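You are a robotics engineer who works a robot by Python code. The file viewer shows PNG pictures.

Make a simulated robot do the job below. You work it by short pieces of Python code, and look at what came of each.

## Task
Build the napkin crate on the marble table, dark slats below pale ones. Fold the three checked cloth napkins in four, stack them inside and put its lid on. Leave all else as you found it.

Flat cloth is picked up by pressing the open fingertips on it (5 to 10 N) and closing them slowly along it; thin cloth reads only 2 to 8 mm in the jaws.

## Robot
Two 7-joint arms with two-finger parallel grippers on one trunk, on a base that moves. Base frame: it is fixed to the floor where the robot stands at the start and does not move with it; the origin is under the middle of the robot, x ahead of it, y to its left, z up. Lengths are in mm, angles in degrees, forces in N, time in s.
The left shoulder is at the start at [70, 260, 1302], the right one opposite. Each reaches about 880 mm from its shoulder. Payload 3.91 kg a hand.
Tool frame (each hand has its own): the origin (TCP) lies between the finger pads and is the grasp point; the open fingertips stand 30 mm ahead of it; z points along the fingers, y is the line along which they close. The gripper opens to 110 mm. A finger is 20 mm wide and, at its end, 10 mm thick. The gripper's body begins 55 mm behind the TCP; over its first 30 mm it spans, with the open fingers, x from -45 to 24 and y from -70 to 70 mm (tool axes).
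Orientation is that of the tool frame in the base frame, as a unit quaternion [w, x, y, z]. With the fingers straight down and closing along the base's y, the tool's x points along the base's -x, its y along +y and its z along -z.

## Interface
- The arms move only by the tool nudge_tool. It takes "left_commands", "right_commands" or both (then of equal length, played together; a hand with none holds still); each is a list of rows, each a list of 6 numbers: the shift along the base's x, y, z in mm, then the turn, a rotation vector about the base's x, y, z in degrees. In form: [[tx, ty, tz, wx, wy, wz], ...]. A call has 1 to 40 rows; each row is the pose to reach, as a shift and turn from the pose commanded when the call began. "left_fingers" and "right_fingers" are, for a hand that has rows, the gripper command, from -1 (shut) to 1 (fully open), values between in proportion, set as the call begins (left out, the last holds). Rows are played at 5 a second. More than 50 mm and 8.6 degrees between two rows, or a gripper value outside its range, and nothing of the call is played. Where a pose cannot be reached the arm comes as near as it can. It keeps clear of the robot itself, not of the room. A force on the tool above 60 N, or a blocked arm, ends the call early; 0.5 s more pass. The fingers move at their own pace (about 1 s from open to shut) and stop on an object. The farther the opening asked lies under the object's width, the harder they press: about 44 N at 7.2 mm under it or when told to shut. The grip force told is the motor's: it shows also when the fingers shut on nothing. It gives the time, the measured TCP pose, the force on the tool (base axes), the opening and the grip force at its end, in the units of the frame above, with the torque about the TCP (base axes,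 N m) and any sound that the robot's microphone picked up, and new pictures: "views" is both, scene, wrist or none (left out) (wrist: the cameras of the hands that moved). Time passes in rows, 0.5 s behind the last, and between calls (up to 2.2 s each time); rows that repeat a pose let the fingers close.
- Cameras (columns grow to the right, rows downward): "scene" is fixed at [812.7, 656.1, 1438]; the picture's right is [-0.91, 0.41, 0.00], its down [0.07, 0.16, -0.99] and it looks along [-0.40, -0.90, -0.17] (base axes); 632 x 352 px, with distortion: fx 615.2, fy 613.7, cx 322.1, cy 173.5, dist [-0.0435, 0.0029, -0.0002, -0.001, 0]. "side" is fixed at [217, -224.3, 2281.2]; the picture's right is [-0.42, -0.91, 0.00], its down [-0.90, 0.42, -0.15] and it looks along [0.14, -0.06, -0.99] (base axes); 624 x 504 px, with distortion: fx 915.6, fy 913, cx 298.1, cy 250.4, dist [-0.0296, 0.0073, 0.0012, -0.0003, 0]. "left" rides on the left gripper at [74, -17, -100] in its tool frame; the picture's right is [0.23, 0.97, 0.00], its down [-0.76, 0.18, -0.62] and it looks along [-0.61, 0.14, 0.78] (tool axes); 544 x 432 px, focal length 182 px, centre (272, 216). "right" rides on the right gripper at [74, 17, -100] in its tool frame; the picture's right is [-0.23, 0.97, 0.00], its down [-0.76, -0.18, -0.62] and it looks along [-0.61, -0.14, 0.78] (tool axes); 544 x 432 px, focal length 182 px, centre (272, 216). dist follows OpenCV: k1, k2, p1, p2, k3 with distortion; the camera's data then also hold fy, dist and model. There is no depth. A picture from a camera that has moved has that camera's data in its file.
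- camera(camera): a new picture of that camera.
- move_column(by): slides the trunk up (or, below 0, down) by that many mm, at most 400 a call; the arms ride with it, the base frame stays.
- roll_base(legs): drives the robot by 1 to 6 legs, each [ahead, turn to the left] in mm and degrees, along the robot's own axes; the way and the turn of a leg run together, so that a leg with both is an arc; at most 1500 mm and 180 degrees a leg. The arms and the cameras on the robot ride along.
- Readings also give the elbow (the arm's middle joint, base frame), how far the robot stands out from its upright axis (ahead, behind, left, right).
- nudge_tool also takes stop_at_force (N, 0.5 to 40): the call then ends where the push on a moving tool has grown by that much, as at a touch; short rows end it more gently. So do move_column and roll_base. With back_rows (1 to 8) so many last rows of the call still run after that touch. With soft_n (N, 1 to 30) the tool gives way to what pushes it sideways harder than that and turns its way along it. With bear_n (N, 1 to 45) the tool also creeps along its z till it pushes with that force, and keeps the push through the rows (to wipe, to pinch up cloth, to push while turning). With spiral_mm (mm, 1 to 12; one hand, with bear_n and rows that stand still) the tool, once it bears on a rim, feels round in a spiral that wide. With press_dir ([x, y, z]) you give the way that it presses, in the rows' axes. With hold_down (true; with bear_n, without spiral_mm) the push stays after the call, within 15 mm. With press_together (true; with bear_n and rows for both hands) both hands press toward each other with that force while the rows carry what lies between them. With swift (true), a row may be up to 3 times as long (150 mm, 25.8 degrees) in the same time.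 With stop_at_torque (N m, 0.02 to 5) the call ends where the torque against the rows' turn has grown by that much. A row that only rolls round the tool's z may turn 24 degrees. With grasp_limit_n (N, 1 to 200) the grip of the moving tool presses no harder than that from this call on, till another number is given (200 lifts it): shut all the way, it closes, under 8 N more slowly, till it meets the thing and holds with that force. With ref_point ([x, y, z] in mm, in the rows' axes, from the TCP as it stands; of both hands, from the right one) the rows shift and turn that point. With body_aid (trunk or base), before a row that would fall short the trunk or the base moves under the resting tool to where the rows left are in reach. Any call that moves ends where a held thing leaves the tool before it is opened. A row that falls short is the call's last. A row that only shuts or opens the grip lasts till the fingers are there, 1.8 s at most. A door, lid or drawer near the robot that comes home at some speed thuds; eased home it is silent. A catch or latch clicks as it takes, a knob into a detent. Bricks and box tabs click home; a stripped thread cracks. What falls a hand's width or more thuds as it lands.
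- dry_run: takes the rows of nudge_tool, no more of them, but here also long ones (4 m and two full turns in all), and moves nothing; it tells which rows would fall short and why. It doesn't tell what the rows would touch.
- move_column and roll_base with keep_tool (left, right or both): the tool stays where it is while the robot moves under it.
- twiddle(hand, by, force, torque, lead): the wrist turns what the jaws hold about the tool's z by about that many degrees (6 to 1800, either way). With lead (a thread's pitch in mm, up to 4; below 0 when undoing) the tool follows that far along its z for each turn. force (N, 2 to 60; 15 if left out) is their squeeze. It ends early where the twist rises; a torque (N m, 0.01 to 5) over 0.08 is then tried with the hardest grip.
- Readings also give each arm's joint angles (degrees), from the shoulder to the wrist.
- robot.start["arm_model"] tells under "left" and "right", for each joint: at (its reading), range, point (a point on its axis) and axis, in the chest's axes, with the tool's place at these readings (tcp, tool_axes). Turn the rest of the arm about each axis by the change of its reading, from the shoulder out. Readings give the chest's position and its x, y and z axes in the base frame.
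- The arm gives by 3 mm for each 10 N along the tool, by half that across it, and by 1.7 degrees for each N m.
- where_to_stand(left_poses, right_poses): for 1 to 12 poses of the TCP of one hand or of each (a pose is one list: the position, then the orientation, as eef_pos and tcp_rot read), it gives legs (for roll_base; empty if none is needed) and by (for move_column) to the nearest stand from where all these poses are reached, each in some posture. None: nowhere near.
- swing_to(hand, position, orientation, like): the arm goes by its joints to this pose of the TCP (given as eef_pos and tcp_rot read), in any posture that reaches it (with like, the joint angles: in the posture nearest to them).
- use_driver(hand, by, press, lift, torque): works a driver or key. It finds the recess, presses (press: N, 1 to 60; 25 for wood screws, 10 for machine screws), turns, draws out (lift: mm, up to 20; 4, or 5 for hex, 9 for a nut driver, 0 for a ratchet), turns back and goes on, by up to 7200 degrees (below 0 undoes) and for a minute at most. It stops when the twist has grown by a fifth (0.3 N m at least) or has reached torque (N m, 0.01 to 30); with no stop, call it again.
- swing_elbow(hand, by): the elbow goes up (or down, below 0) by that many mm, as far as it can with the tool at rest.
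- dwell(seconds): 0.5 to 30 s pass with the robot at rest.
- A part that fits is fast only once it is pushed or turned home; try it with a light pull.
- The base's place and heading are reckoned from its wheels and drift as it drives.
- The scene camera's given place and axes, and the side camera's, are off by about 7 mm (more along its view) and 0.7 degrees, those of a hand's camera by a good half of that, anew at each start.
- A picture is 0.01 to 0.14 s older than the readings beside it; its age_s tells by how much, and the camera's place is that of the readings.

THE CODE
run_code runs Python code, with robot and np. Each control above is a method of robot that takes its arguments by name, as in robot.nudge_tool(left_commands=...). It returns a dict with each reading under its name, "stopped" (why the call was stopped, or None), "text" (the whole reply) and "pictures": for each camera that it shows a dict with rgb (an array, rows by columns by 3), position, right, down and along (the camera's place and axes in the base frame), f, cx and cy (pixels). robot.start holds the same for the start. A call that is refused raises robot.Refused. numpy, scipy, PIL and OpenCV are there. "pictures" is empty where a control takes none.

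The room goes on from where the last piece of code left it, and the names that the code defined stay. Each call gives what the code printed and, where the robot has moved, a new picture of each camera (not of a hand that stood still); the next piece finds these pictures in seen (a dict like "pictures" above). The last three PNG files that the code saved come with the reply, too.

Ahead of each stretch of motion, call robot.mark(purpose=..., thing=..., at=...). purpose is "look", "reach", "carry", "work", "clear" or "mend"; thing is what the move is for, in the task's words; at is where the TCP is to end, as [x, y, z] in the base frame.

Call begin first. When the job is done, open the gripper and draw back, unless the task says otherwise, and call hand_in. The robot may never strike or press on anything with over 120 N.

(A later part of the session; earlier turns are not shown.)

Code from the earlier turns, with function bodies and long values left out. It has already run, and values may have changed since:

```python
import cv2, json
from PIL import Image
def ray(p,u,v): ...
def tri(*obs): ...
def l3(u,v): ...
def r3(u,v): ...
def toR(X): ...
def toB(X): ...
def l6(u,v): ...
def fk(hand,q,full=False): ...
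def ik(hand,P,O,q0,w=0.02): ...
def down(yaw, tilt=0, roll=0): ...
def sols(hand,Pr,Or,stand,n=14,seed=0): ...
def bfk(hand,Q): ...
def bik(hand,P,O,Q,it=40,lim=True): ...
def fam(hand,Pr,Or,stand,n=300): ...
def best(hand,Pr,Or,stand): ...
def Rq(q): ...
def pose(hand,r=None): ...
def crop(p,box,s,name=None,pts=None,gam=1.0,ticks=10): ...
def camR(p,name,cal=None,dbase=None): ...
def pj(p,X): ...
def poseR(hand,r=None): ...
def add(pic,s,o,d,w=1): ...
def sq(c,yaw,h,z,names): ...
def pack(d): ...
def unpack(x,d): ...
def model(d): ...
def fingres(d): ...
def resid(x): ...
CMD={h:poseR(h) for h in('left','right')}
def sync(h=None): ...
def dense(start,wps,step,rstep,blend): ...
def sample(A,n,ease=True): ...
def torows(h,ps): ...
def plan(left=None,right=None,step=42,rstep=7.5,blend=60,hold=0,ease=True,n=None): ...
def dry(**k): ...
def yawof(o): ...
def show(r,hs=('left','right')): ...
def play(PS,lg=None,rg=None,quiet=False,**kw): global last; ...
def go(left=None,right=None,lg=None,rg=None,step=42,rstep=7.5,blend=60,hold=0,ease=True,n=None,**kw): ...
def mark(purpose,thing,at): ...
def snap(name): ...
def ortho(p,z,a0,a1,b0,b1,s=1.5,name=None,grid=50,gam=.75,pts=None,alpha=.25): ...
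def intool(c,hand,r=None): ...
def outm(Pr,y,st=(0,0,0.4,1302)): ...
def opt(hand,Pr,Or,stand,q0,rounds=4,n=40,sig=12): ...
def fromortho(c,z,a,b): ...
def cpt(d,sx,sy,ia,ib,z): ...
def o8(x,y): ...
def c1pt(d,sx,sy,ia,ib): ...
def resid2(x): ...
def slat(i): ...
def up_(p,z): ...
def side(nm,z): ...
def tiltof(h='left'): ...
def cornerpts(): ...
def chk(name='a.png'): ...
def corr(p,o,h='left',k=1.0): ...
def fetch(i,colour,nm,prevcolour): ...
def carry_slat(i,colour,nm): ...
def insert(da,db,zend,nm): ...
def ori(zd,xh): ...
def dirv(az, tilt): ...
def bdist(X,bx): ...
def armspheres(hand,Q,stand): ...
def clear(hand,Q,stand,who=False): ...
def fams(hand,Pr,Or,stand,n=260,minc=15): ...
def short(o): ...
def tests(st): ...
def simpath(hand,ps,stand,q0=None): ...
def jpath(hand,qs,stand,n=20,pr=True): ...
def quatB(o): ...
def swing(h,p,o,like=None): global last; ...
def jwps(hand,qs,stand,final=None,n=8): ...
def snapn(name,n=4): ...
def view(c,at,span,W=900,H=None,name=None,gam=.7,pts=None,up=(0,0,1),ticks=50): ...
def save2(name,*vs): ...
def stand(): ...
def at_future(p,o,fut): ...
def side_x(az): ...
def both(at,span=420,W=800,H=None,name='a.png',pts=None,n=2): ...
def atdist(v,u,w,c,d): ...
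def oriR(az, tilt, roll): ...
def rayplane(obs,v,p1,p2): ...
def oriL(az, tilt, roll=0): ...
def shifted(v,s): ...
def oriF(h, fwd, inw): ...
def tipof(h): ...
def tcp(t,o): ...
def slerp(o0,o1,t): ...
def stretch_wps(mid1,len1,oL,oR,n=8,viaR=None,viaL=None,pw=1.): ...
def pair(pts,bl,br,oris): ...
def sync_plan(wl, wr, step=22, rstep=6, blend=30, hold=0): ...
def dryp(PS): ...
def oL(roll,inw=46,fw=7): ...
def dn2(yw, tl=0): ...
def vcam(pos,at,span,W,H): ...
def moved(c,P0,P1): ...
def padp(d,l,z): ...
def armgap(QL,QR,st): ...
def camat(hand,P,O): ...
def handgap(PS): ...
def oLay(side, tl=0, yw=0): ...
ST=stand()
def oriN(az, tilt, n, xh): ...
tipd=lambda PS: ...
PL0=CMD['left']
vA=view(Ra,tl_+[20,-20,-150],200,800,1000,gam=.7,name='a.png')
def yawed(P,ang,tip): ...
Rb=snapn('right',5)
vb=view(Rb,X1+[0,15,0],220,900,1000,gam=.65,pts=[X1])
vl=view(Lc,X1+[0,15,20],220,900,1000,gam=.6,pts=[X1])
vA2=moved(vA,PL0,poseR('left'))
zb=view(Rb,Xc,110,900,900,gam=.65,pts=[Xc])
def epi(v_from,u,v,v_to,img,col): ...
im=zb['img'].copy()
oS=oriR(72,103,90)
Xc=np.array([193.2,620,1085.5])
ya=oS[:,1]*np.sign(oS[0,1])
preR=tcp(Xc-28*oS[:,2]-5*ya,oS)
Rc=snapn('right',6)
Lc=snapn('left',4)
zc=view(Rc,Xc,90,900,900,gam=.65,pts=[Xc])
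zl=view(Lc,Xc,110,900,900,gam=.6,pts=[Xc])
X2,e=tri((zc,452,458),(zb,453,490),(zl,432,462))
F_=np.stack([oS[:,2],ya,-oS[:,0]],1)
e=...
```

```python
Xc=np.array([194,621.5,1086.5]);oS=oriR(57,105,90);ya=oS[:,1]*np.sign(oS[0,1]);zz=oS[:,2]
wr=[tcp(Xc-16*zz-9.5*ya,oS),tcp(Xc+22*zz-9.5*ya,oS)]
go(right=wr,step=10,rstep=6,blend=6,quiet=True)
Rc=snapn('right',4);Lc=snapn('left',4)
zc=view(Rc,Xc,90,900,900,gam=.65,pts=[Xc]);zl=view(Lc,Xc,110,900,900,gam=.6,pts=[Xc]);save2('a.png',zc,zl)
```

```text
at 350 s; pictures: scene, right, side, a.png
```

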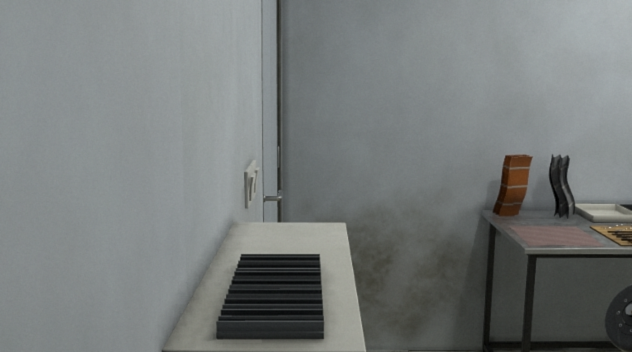

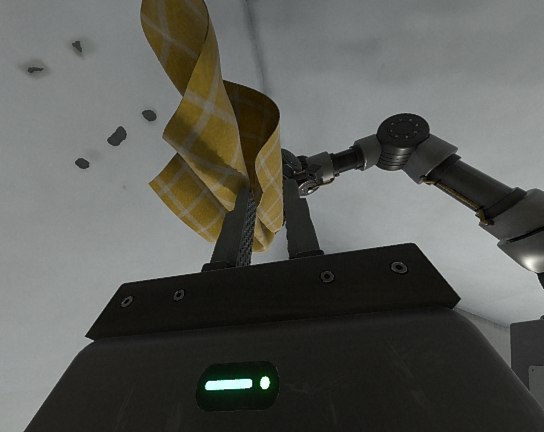

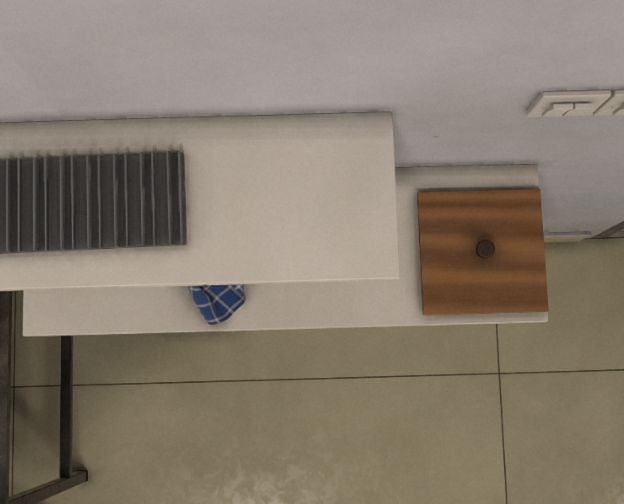

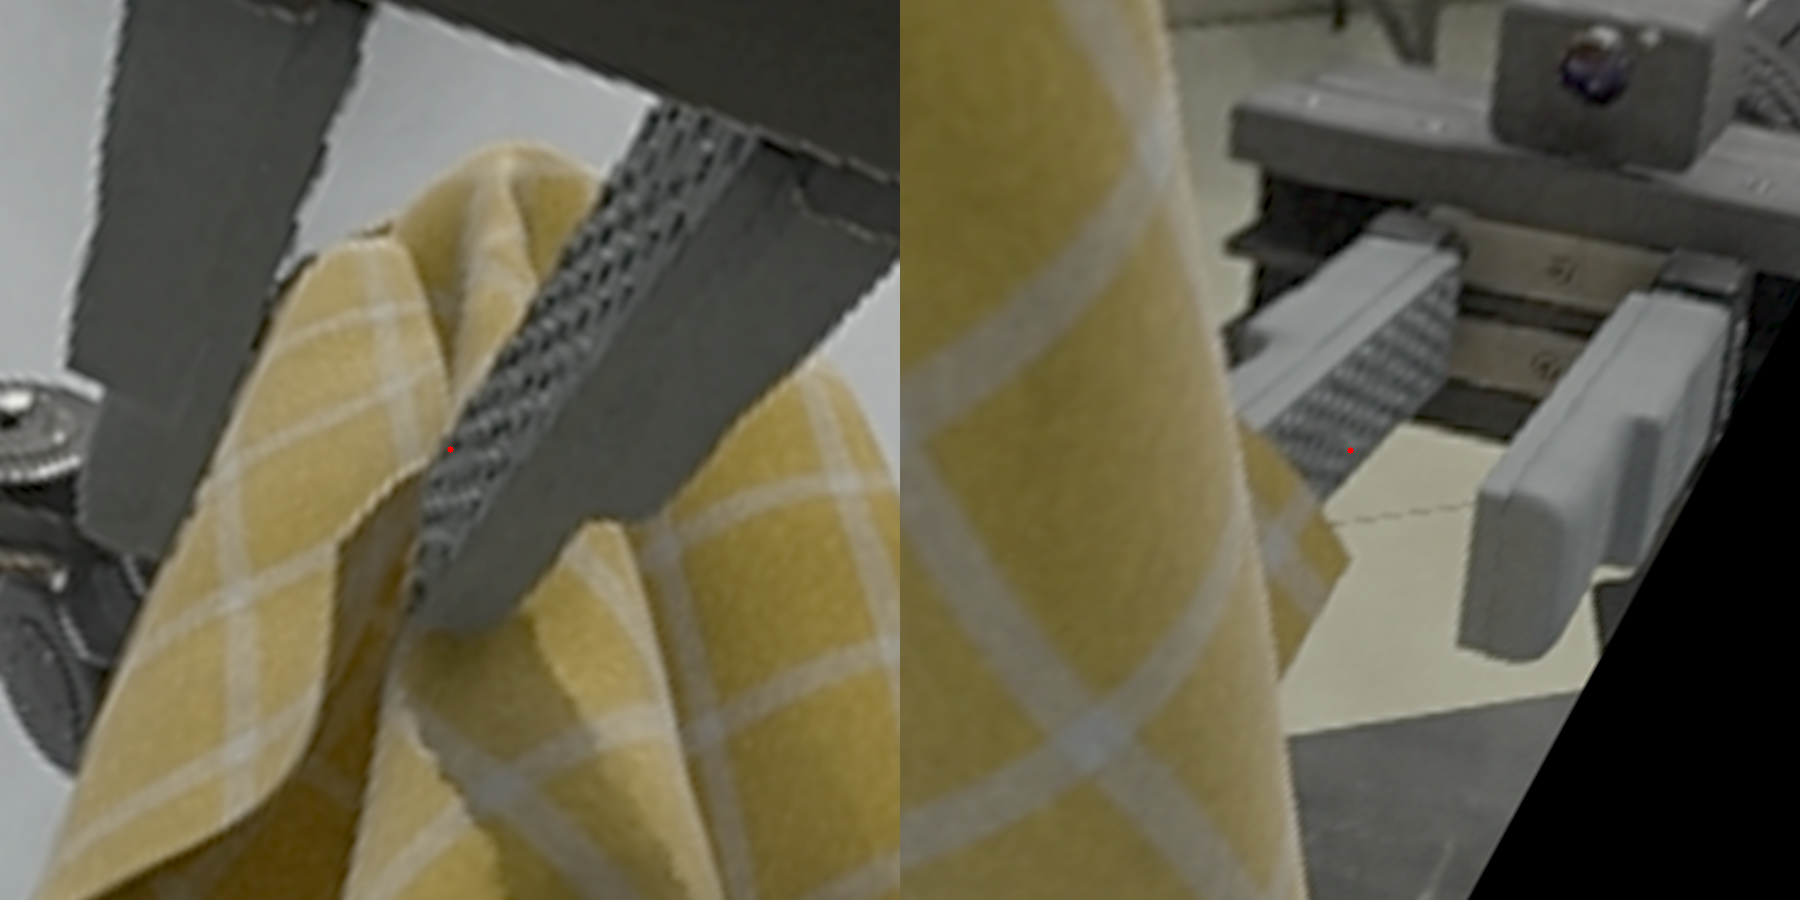

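```python
X3,e=tri((zc,335,545),(zl,451,560));F_=np.stack([zz,ya,-oS[:,0]],1);print(X3,e,((X3-tipof('right'))@F_).round(1))
X4,e=tri((zc,235,600),(zl,380,545));print(X4,e,((X4-tipof('right'))@F_).round(1))
print(((Rc['position']-tipof('right'))@F_).round(1),((Lc['position']-tipof('right'))@F_).round(1))
for nm,(c_,u,v) in dict(R=(zc,335,545),L=(zl,451,560)).items():
    o_,d_=ray(c_,u,v);o2=(o_-tipof('right'))@F_;d2=d_@F_
    print(nm,[(o2+d2*(k-o2[0])/d2[0]).round(1).tolist() for k in (-20,-10,0,10)])
```

```text
[ 197.3  639.5 1085.6] [0.6, 0.6] [-5.9  2.5 -5.2]
[ 210.9  668.7 1109.3] [3.9, 3.9] [31.  -2.   9.4]
[-129.8  -20.8  -75.9] [171.7 -55.3  90.8]
R [[-20.0, -0.2, -12.6], [-10.0, 1.7, -6.9], [0.0, 3.6, -1.1], [10.0, 5.5, 4.7]]
L [[-20.0, 7.2, -13.7], [-10.0, 3.9, -8.2], [0.0, 0.7, -2.8], [10.0, -2.6, 2.7]]
at 350 s; pictures: none, as the robot has not moved
```

```python
t0=tipof('right')
go(right=[tcp(t0+F_@[1,-8,-2],oS),tcp(t0+F_@[11,-10,-3],oS)],step=5,blend=3,quiet=True)
Rc=snapn('right',4);Lc=snapn('left',4);Xc=tipof('right')-15*zz
zc=view(Rc,Xc,90,900,900,gam=.65,pts=[Xc]);zl=view(Lc,Xc,110,900,900,gam=.6,pts=[Xc]);save2('a.png',zc,zl)
```

```text
at 352 s; pictures: scene, right, side, a.png
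```

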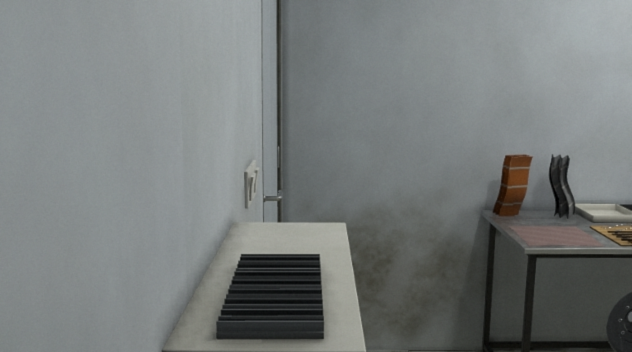

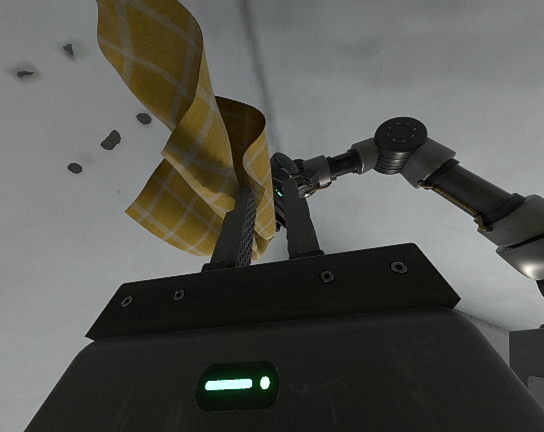

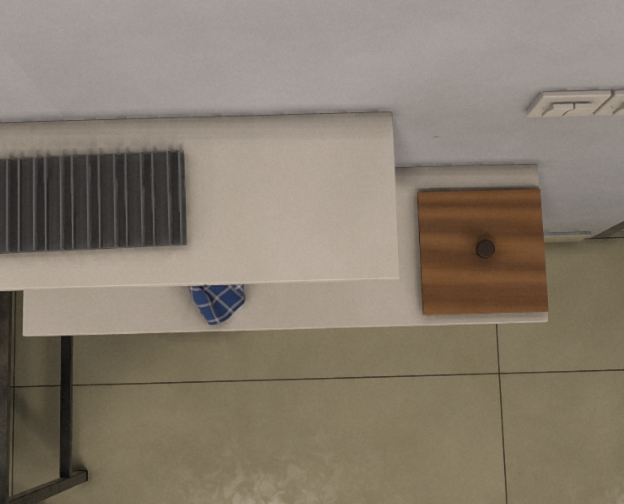

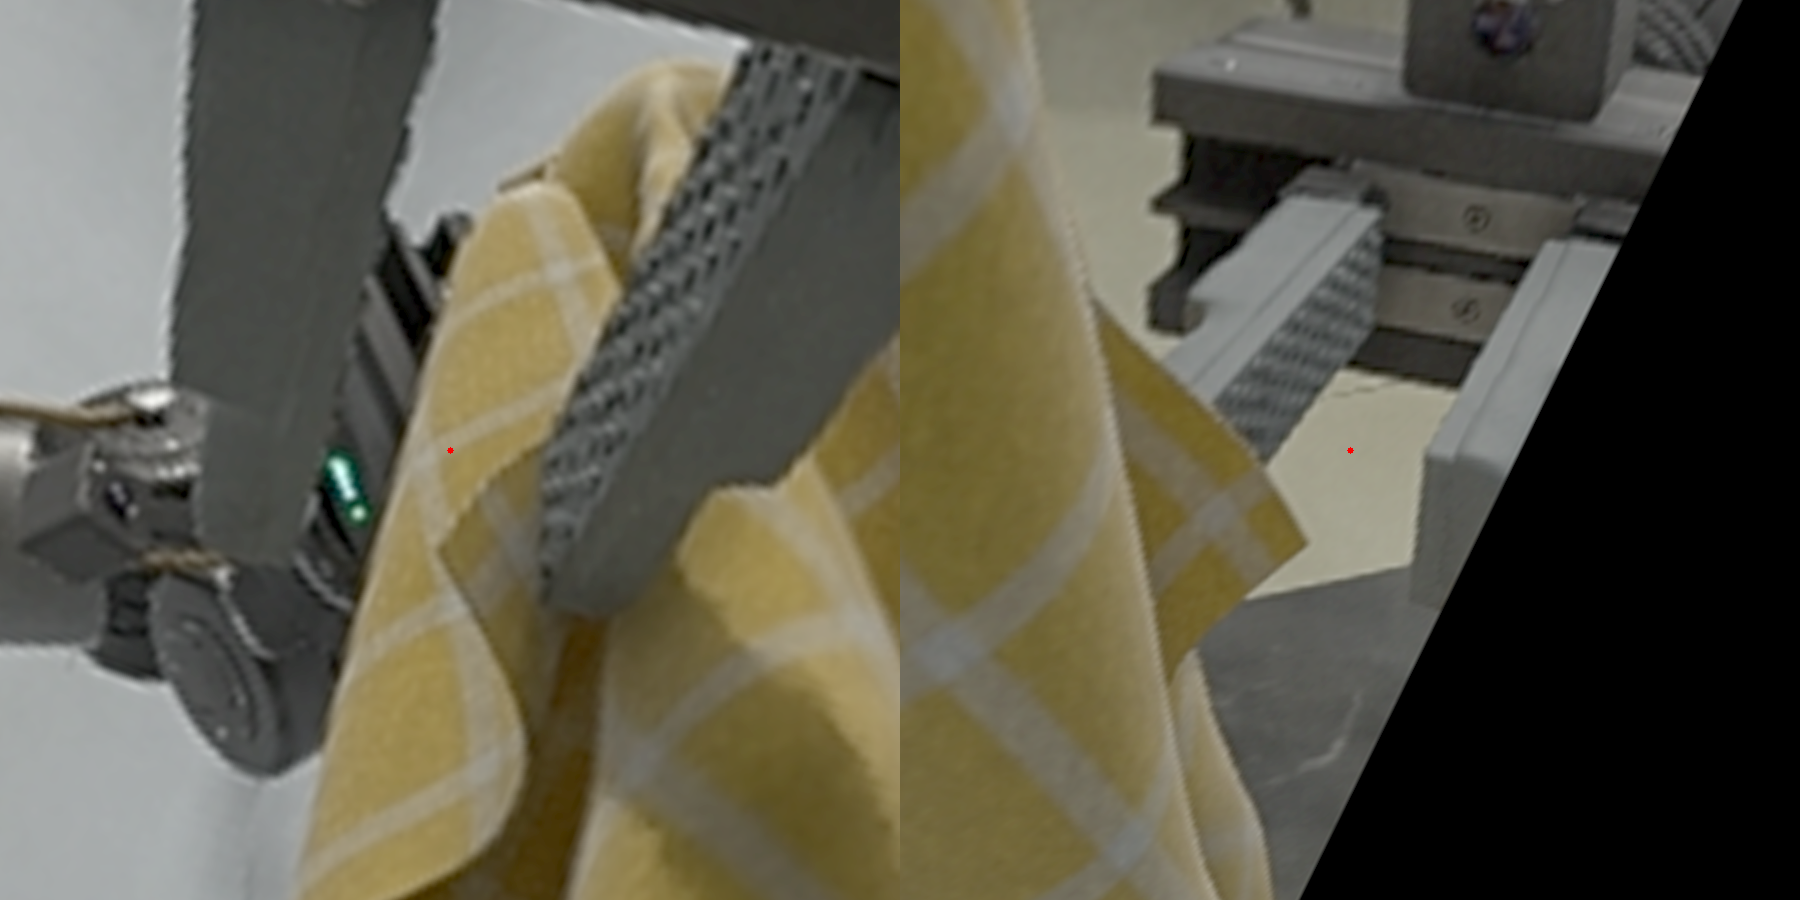

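```python
t0=tipof('right')
for nm,a_,b_ in [('tip',(440,548),(408,543)),('x11',(500,560),(315,520))]:
    X3,e=tri((zc,*a_),(zl,*b_));print(nm,X3,e,((X3-t0)@F_).round(1))
v1=view(Rc,t0+[20,20,-20],260,900,1000,gam=.65);v2=view(Lc,t0+[30,0,20],220,900,1000,gam=.6);save2('a.png',v1,v2)
```

```text
tip [ 195.2  656.7 1084.8] [1.1, 1.1] [-4.3  1.3 -6.5]
x11 [ 206.5  658.2 1092.3] [0.6, 0.6] [ 4.8 10.  -1.1]
at 352 s; pictures: a.png
```

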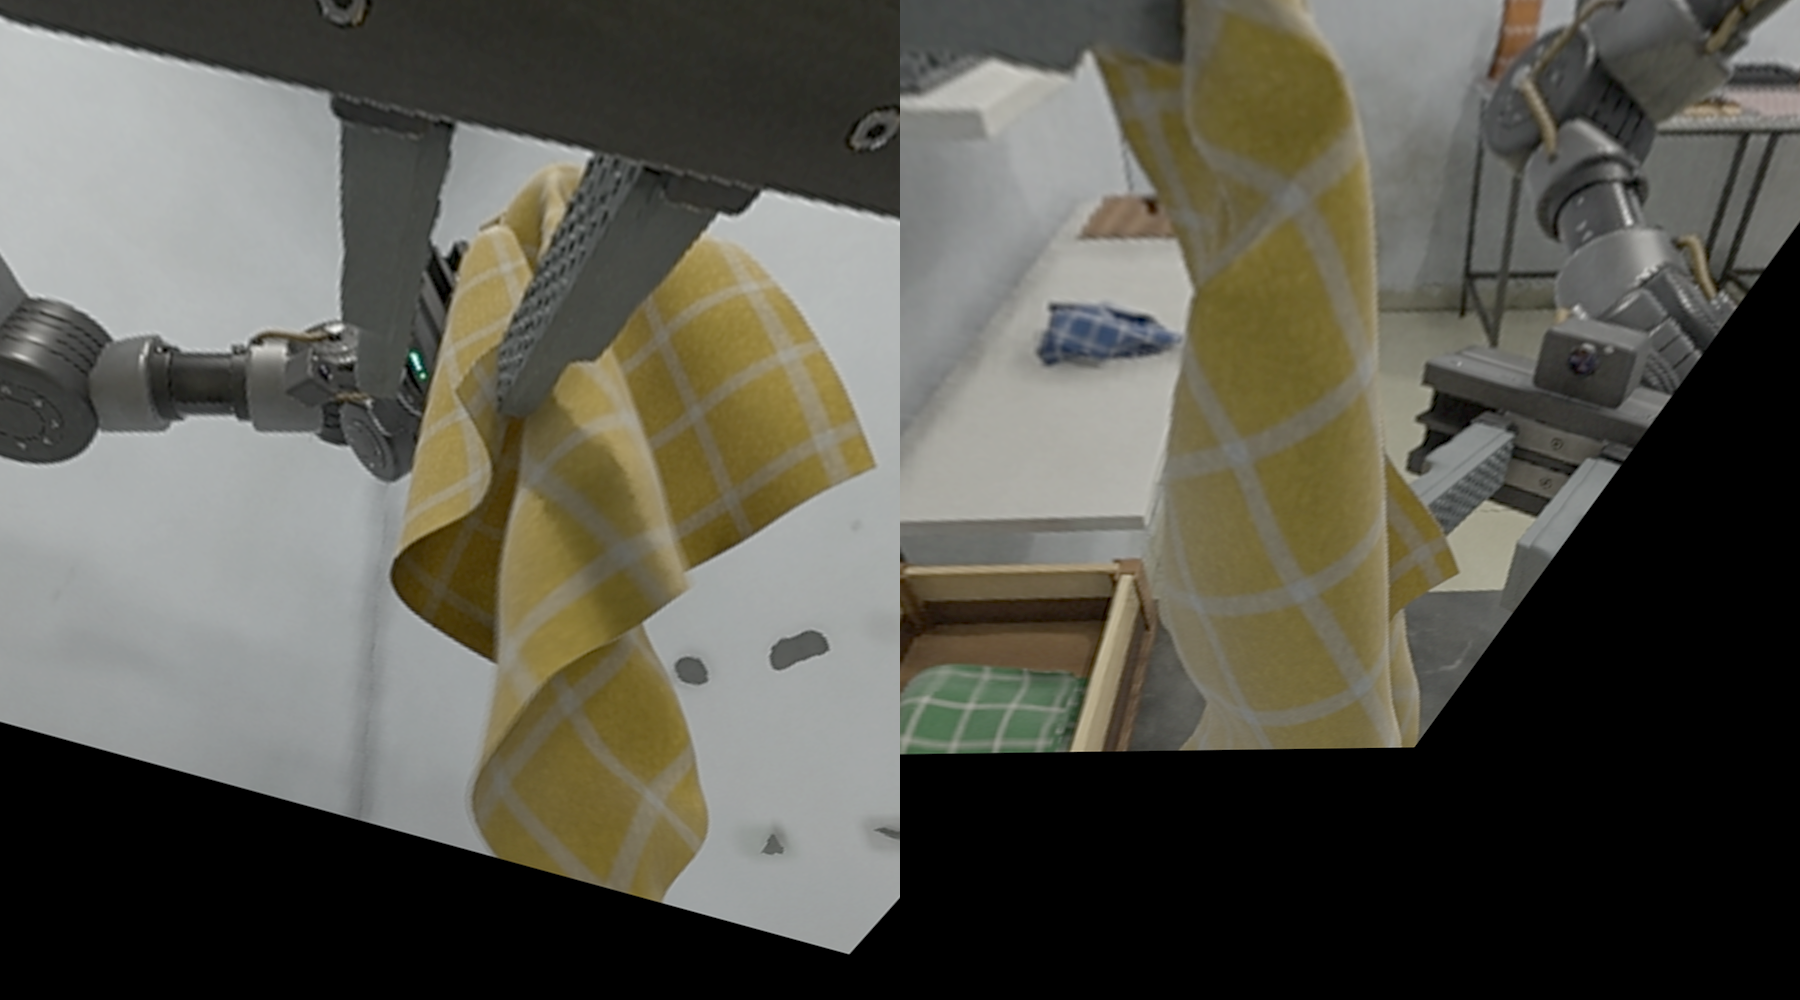

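```python
o_,d_=ray(vb,776,662);tl_=tipof('left')
for s_ in (270,290,310,330,350): X=o_+s_*d_;print(s_,X.round(),np.linalg.norm(X-tl_).round())
for tp in ([300,640,1075],[300,640,1125],[250,640,1125]):
    for az in (70,90,110):
        print(tp,az,[ (lambda f:' '.join(f"{k}{v[0]}(q6 {v[1][5]},q7 {v[1][6]})" for k,v in f.items()))(fams('right',*tcp(tp,oriR(az,tl,0)),ST,n=100)) for tl in (120,135,150)])
```

```text
270 [ 281.  609. 1065.] 160.0
290 [ 293.  624. 1071.] 153.0
310 [ 304.  639. 1078.] 149.0
330 [ 315.  654. 1084.] 147.0
350 [ 327.  669. 1090.] 149.0
[300, 640, 1075] 70 ['DN38(q6 47,q7 -48) IN40(q6 44,q7 -31)', 'OUT0(q6 -112,q7 60) DN27(q6 69,q7 -47) IN25(q6 69,q7 -28)', 'OUT0(q6 -115,q7 111) DN12(q6 100,q7 -60)']
[300, 640, 1075] 90 ['OUT0(q6 -115,q7 75) DN35(q6 69,q7 -50) IN36(q6 69,q7 -35)', 'OUT0(q6 -112,q7 108) DN23(q6 89,q7 -44) IN12(q6 101,q7 -73)', '']
[300, 640, 1075] 110 ['', '', '']
[300, 640, 1125] 70 ['DN42(q6 38,q7 -45) IN43(q6 37,q7 -36)', 'DN32(q6 58,q7 -38) IN32(q6 57,q7 -31)', 'DN19(q6 81,q7 -59)']
[300, 640, 1125] 90 ['DN39(q6 60,q7 -41) IN40(q6 60,q7 -26)', 'DN29(q6 76,q7 -37) IN28(q6 77,q7 -20)', 'DN17(q6 97,q7 -48)']
[300, 640, 1125] 110 ['DN0(q6 115,q7 20) IN26(q6 88,q7 -24)', 'DN7(q6 107,q7 -21) IN8(q6 107,q7 -24)', '']
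[250, 640, 1125] 70 ['DN44(q6 34,q7 -50) IN47(q6 32,q7 -42)', 'DN36(q6 53,q7 -45) IN37(q6 50,q7 -32)', 'DN23(q6 74,q7 -51)']
[250, 640, 1125] 90 ['DN42(q6 53,q7 -48) IN45(q6 52,q7 -25)', 'DN35(q6 69,q7 -34) IN35(q6 69,q7 -28)', 'DN23(q6 86,q7 -51) IN0(q6 115,q7 -109)']
[250, 640, 1125] 110 ['DN0(q6 115,q7 54) IN38(q6 77,q7 -26)', 'DN12(q6 102,q7 25) IN26(q6 89,q7 -30)', 'DN13(q6 102,q7 -25) IN4(q6 110,q7 -60)']
at 352 s; pictures: none, as the robot has not moved
```

```python
PL0=poseR('left');PL1=yawed(CMD['left'],-25,[232,652,1256]);X1=PL1[1]@PL0[1].T@(np.array([300,632,1075.])-PL0[0])+PL1[0];print(X1.round())
oS2=oriR(88,130,0);preR=tcp(X1-75*oS2[:,2],oS2)
wr=[tcp(t0-62*zz+[0,0,-2],oriR(62,107,78)),tcp([215,545,1066],oriR(75,118,40)),preR]
wl=[CMD['left'],yawed(CMD['left'],-12,[242,655,1236]),PL1]
PS=sync_plan(wl,wr,step=24,rstep=7.5,blend=25)
ok=dryp(PS);QQ={h:simpath(h,PS[h],ST) for h in PS}
for h in PS: print(QQ[h][-1].round(),clear(h,QQ[h][:,:7],ST,True))
vB0=dict(vb)
if ok:
    mark('mend','yellow napkin',preR[0])
    play(PS,rg=40)
    last=robot.dwell(seconds=1.0)
    Rb=snapn('right',5);Lc=snapn('left',4)
    vb=view(Rb,X1+[0,0,10],200,900,1000,gam=.65,pts=[X1],up=(0,-1,0.3));vl=view(Lc,X1+[0,0,20],220,900,1000,gam=.6,pts=[X1]);save2('a.png',vb,vl);print(Rb['position'],Lc['position'])
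```

```text
[ 269.  614. 1115.]
14 rows: every row is in reach
[ 100.   15. -113.   62.  -51.   95.   83.    0.] {}
[ 34.   9. -66.  40.  65.  85.  17.   0.] {}
  > left joints allow a turn about the tool's z of: [330.0, -50.0]
  > right joints allow a turn about the tool's z of: [280.0, -160.0]
left t=354.8 p=[ 253.1  672.9 1262.5] yaw=-115.4 zax=[-0.71 -0.67 -0.24] F=[-0.   1.  -0.7] M=[-0.04  0.04  0.12] gap=1.8 gf=44.6
    q=[ 100   15 -112   62  -51   94   84] el=[ 154.  936. 1414.] err=[-0.2  1.  -0.7]
right t=354.8 p=[ 266.3  533.5 1047.1] yaw=-2.2 zax=[0.03 0.76 0.65] F=[2.3 1.9 4.4] M=[-0.26 -0.19  0.24] gap=40.2 gf=0.1
    q=[ 34   9 -66  42  62  84  13] el=[  28.  304. 1051.] err=[-0.1  0.  -0.5]
[337.86 468.02 967.82] [ 272.91  791.53 1264.74]
at 356 s; pictures: scene, right, left, side, a.png
```

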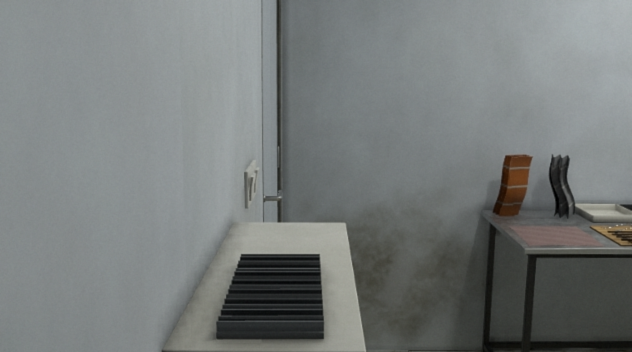

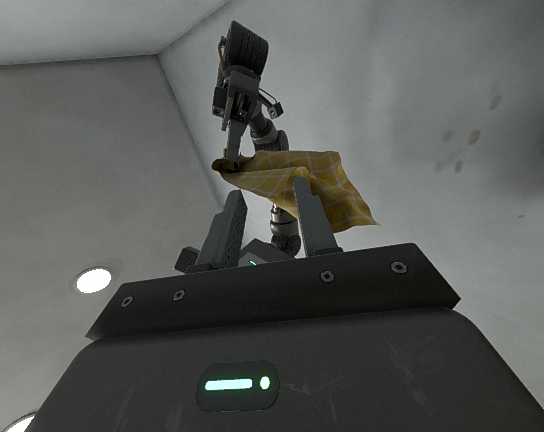

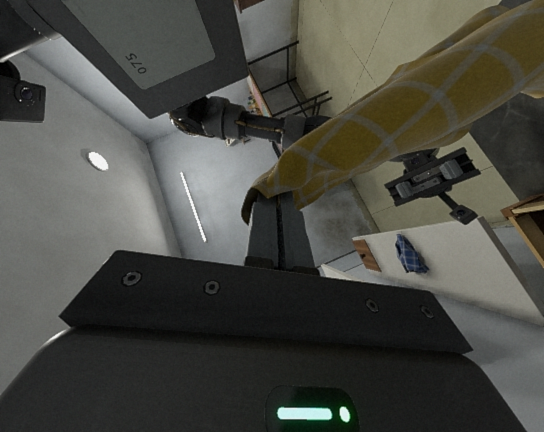

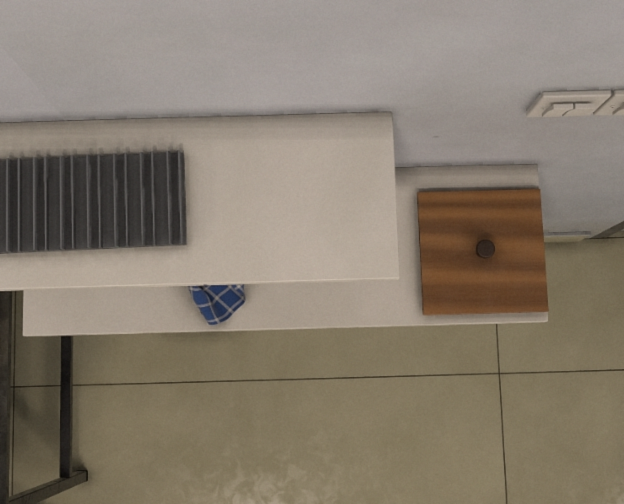

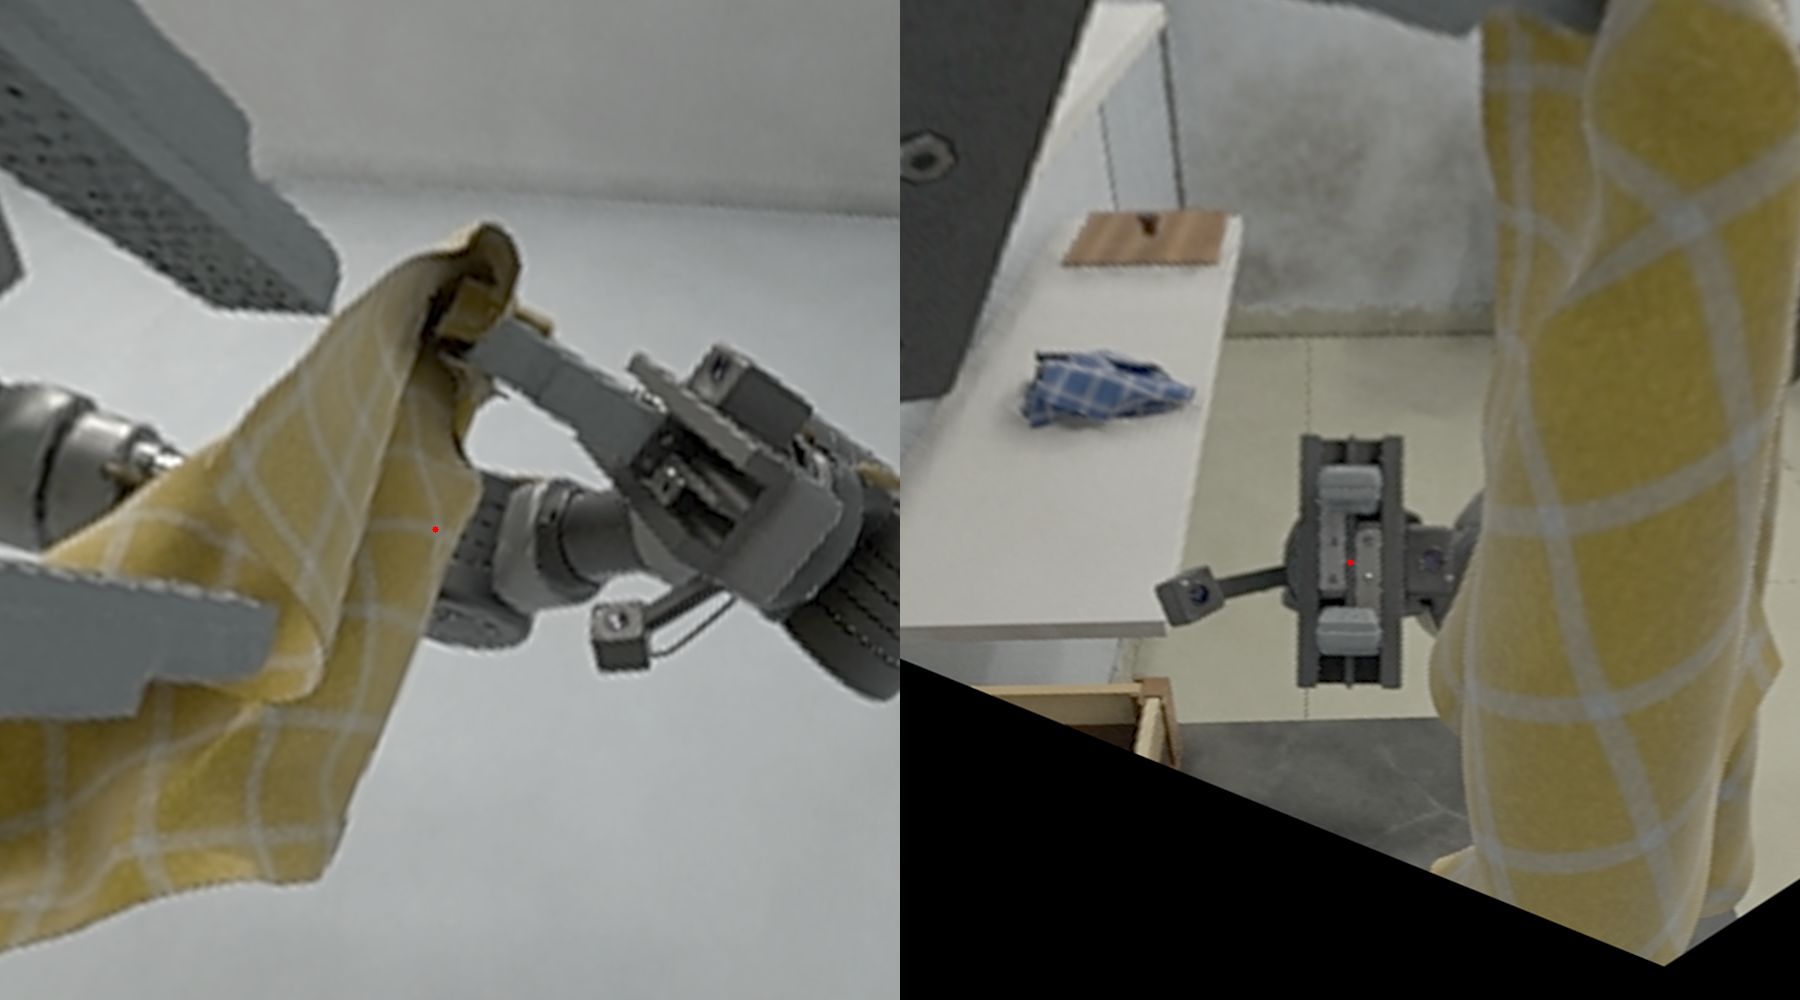

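```python
Rb=snapn('right',8);tl_=tipof('left')
vb=view(Rb,tl_-[10,20,170],330,950,1100,gam=.65);vl=view(Lc,tl_-[0,0,150],300,850,1100,gam=.6);save2('a.png',vb,vl)
Image.fromarray(vB0['img']).save('b.png')
```

```text
at 356 s; pictures: a.png, b.png
```

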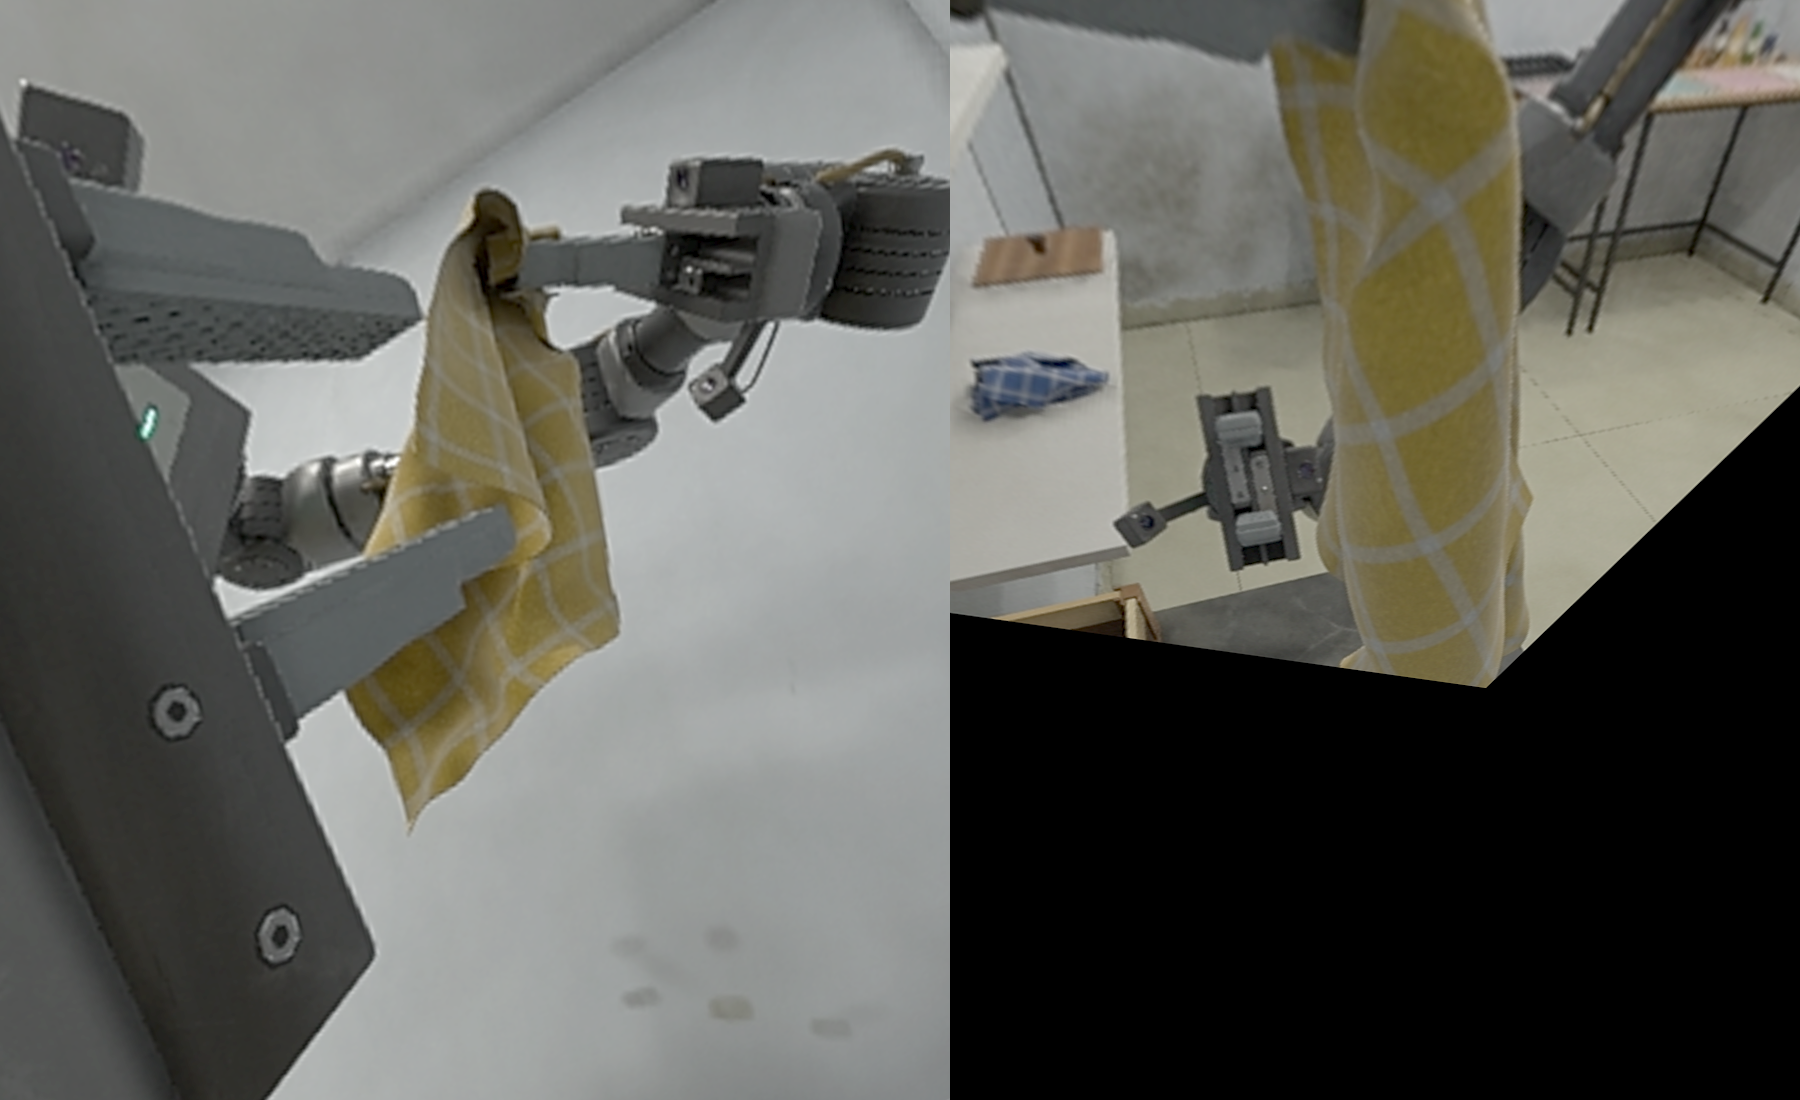

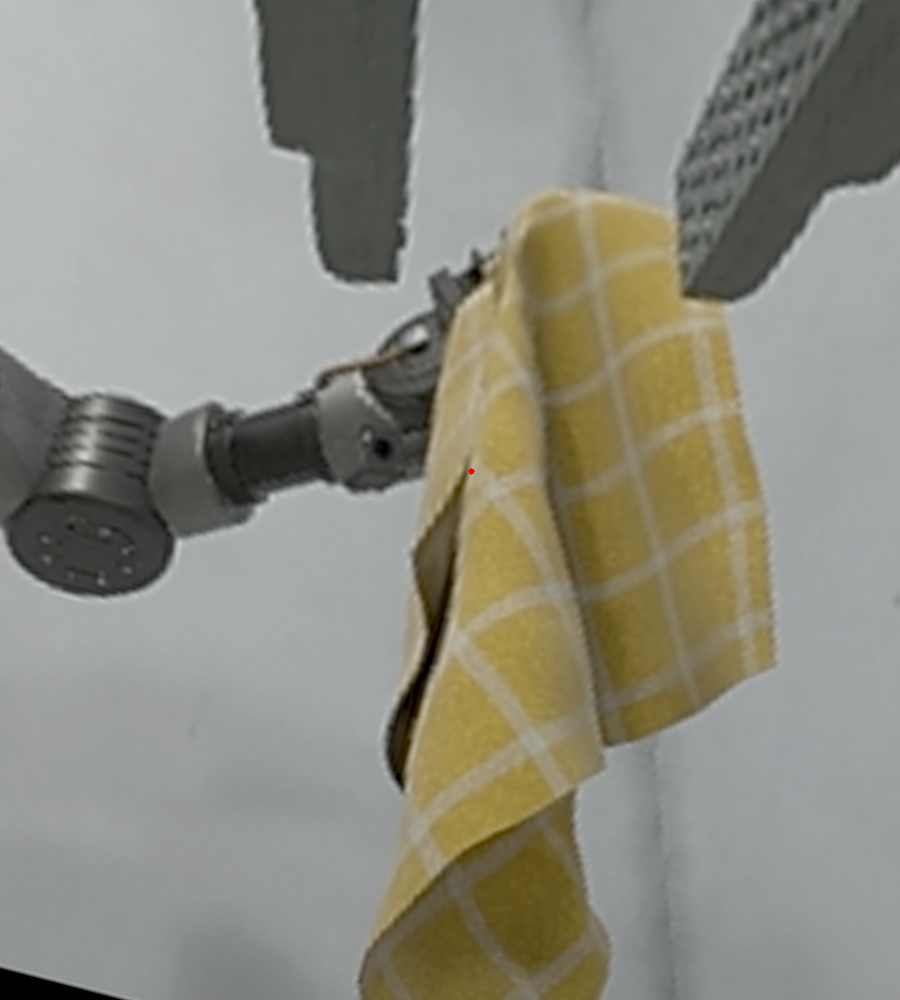

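```python
oa=oriR(72,103,90);ya_=oa[:,1]*np.sign(oa[0,1]);Pa=tcp(np.array([193.2,620,1085.5])-28*oa[:,2]-5*ya_,oa)
c2=camat('right',*Pa)
Xf,e=tri((vB0,776,662),(c2,169.5,171.5));print(Xf,e,Xf-[250,650,1216])
Xn=poseR('left')[1]@PL0[1].T@(Xf-PL0[0])+poseR('left')[0];print(Xn)
vB1=moved(vB0,PL0,poseR('left'));im=vb['img'].copy()
for (u,v),col in [((776,662),(255,0,0)),((765,505),(0,160,0)),((700,705),(0,0,255)),((604,768),(255,0,255))]:
    o_,d_=ray(vB1,u,v);p_=pj(vb,np.array([o_+s_*d_ for s_ in range(200,400,10)]))
    for i,q in enumerate(p_): cv2.circle(im,(int(q[0]),int(q[1])),4 if i%5==0 else 2,col,-1)
q=pj(vb,Xn[None])[0];cv2.circle(im,(int(q[0]),int(q[1])),9,(0,0,0),1)
Image.fromarray(im).save('a.png')
```

```text
[ 271.7  596.6 1059.9] [0.5, 0.5] [  21.7  -53.4 -156.1]
[ 228.51  595.74 1099.51]
at 356 s; pictures: a.png
```

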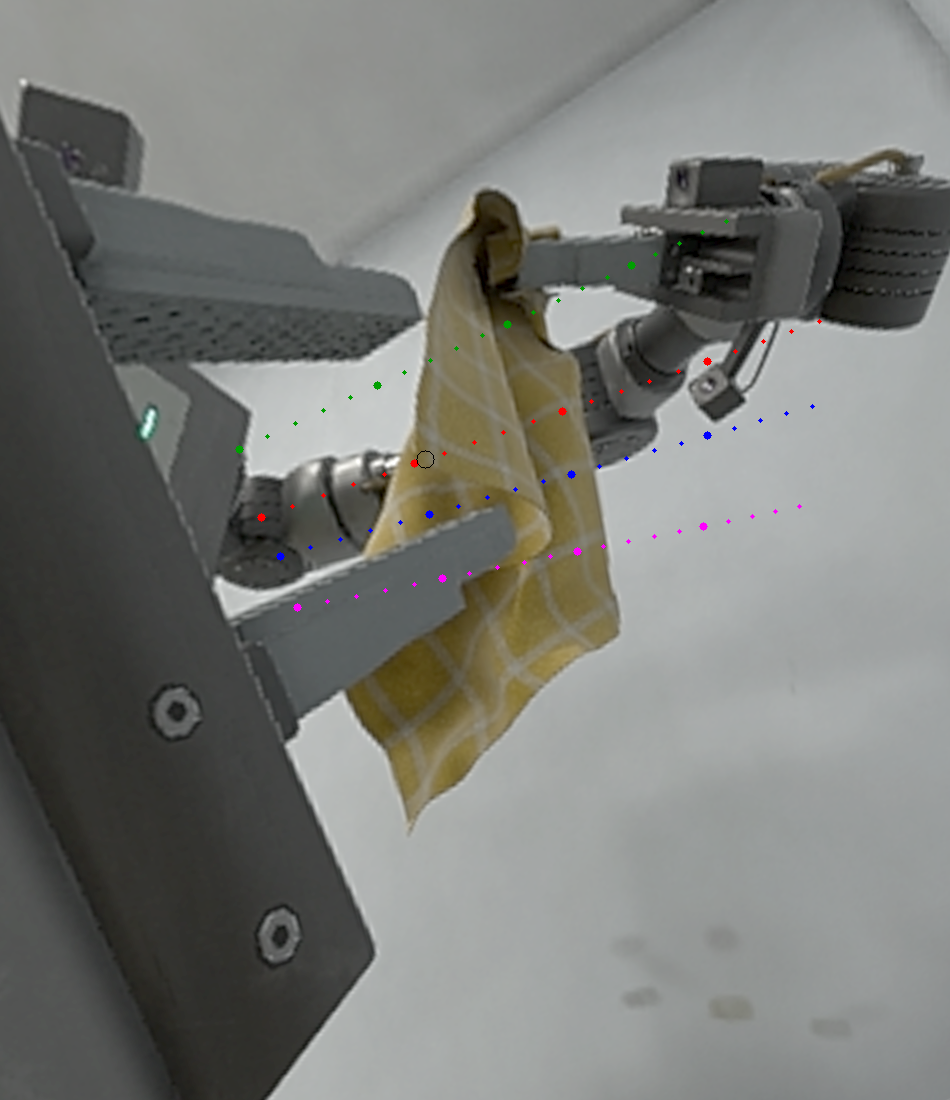

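```python
P_={}
for nm,a_,b_ in [('tip',(776,662),(417,460)),('low',(700,705),(490,492)),('up',(765,505),(428,362))]:
    P_[nm],e=tri((vB1,*a_),(vb,*b_));print(nm,P_[nm],e)
e1=P_['low']-P_['tip'];e2=P_['up']-P_['tip'];n_=np.cross(e1,e2);n_/=np.linalg.norm(n_);dg=e1/np.linalg.norm(e1)+e2/np.linalg.norm(e2);dg/=np.linalg.norm(dg)
azd=np.degrees(np.arctan2(dg[1],dg[0]));tld=90+np.degrees(np.arcsin(dg[2]));print(n_.round(2),azd,tld)
oS=oriN(min(azd,85),tld,n_,[0,0,-1]);Xc=P_['tip'];zz=oS[:,2];ya=oS[:,1]*np.sign(oS[0,1])
preR=tcp(Xc-30*zz,oS)
PS=plan(right=[preR],step=24,rstep=8)
if dryp(PS):
    mark('reach','yellow napkin',tcp(Xc+24*zz,oS)[0])
    play(PS,rg=32)
    Rc=snapn('right',5)
    zc=view(Rc,Xc,130,900,900,gam=.65,pts=list(P_.values()),name='a.png')
```

```text
tip [ 226.6  594.2 1098.6] [0.4, 0.4]
low [ 236.3  620.8 1097.3] [0.8, 0.8]
up [ 230.1  592.8 1138.6] [0.1, 0.1]
[ 0.93 -0.35 -0.09] 64.58640034371493 133.50966910574903
12 rows: every row is in reach
  > right joints allow a turn about the tool's z of: [180.0, -250.0]
right t=358.9 p=[ 207.7  555.2 1056.7] yaw=69.6 zax=[0.32 0.65 0.69] F=[1.8 2.1 5.1] M=[-0.24  0.02  0.07] gap=32.2 gf=0.0
    q=[ 22  21 -70  79  42  54  60] el=[ -43.  227. 1025.] err=[-0.2  0.3 -0.6]
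at 359 s; pictures: scene, right, side, a.png
```

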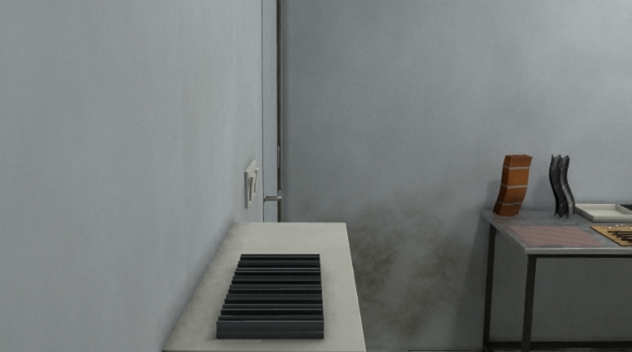

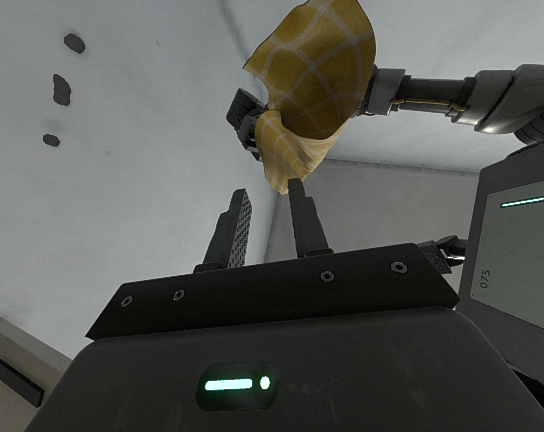

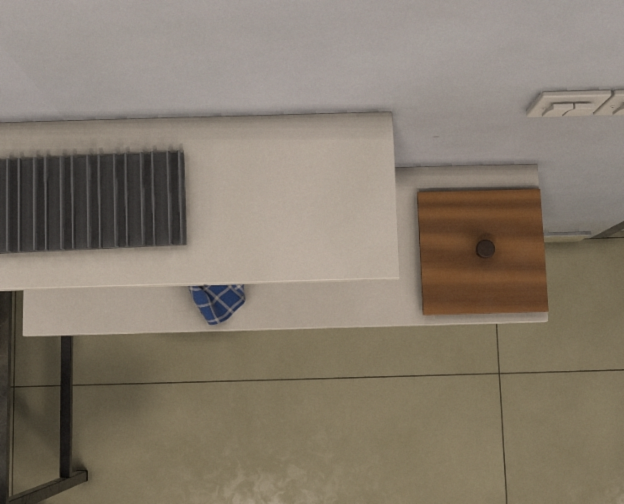

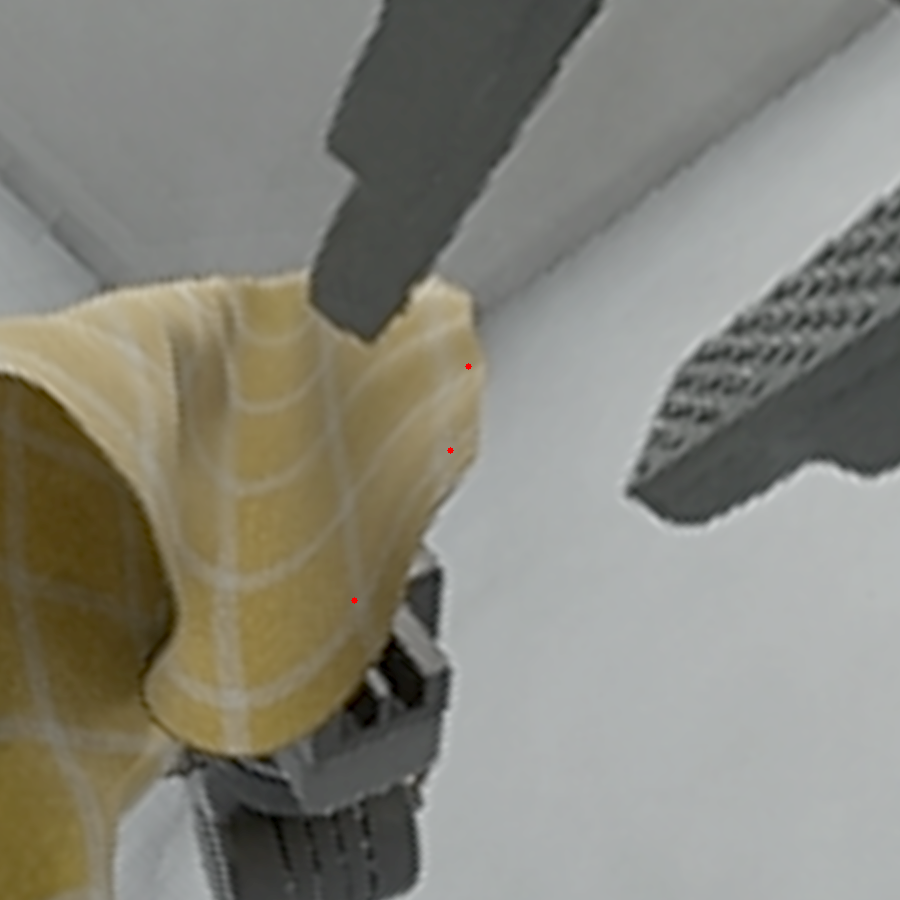

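```python
Xc,e=tri((zc,478,465),(vb,417,460));print(Xc,e)
tS=Xc+25*zz
go(right=[tcp(Xc-8*zz,oS),tcp(tS,oS)],step=14,blend=8,quiet=True)
Rc=snapn('right',3);z0=view(Rc,Xc,110,900,900,gam=.65,pts=[Xc])
go(right=[CMD['right']],n=1,hold=3,rg=0,grasp_limit_n=40)
Rc=snapn('right',3);z1=view(Rc,Xc,110,900,900,gam=.65,pts=[Xc]);save2('a.png',z0,z1)
```

```text
[ 229.6  591.3 1095.5] [0.5, 0.5]
  > right joints allow a turn about the tool's z of: [170.0, -250.0]
right t=361.9 p=[ 228.3  588.1 1091.6] yaw=69.6 zax=[0.31 0.65 0.69] F=[1.9 1.7 4.8] M=[-0.24  0.02  0.08] gap=1.8 gf=43.9
    q=[ 26  19 -71  81  39  48  58] el=[ -16.  242. 1033.] err=[ 0.2  0.  -0.5]
at 362 s; pictures: scene, right, side, a.png
```

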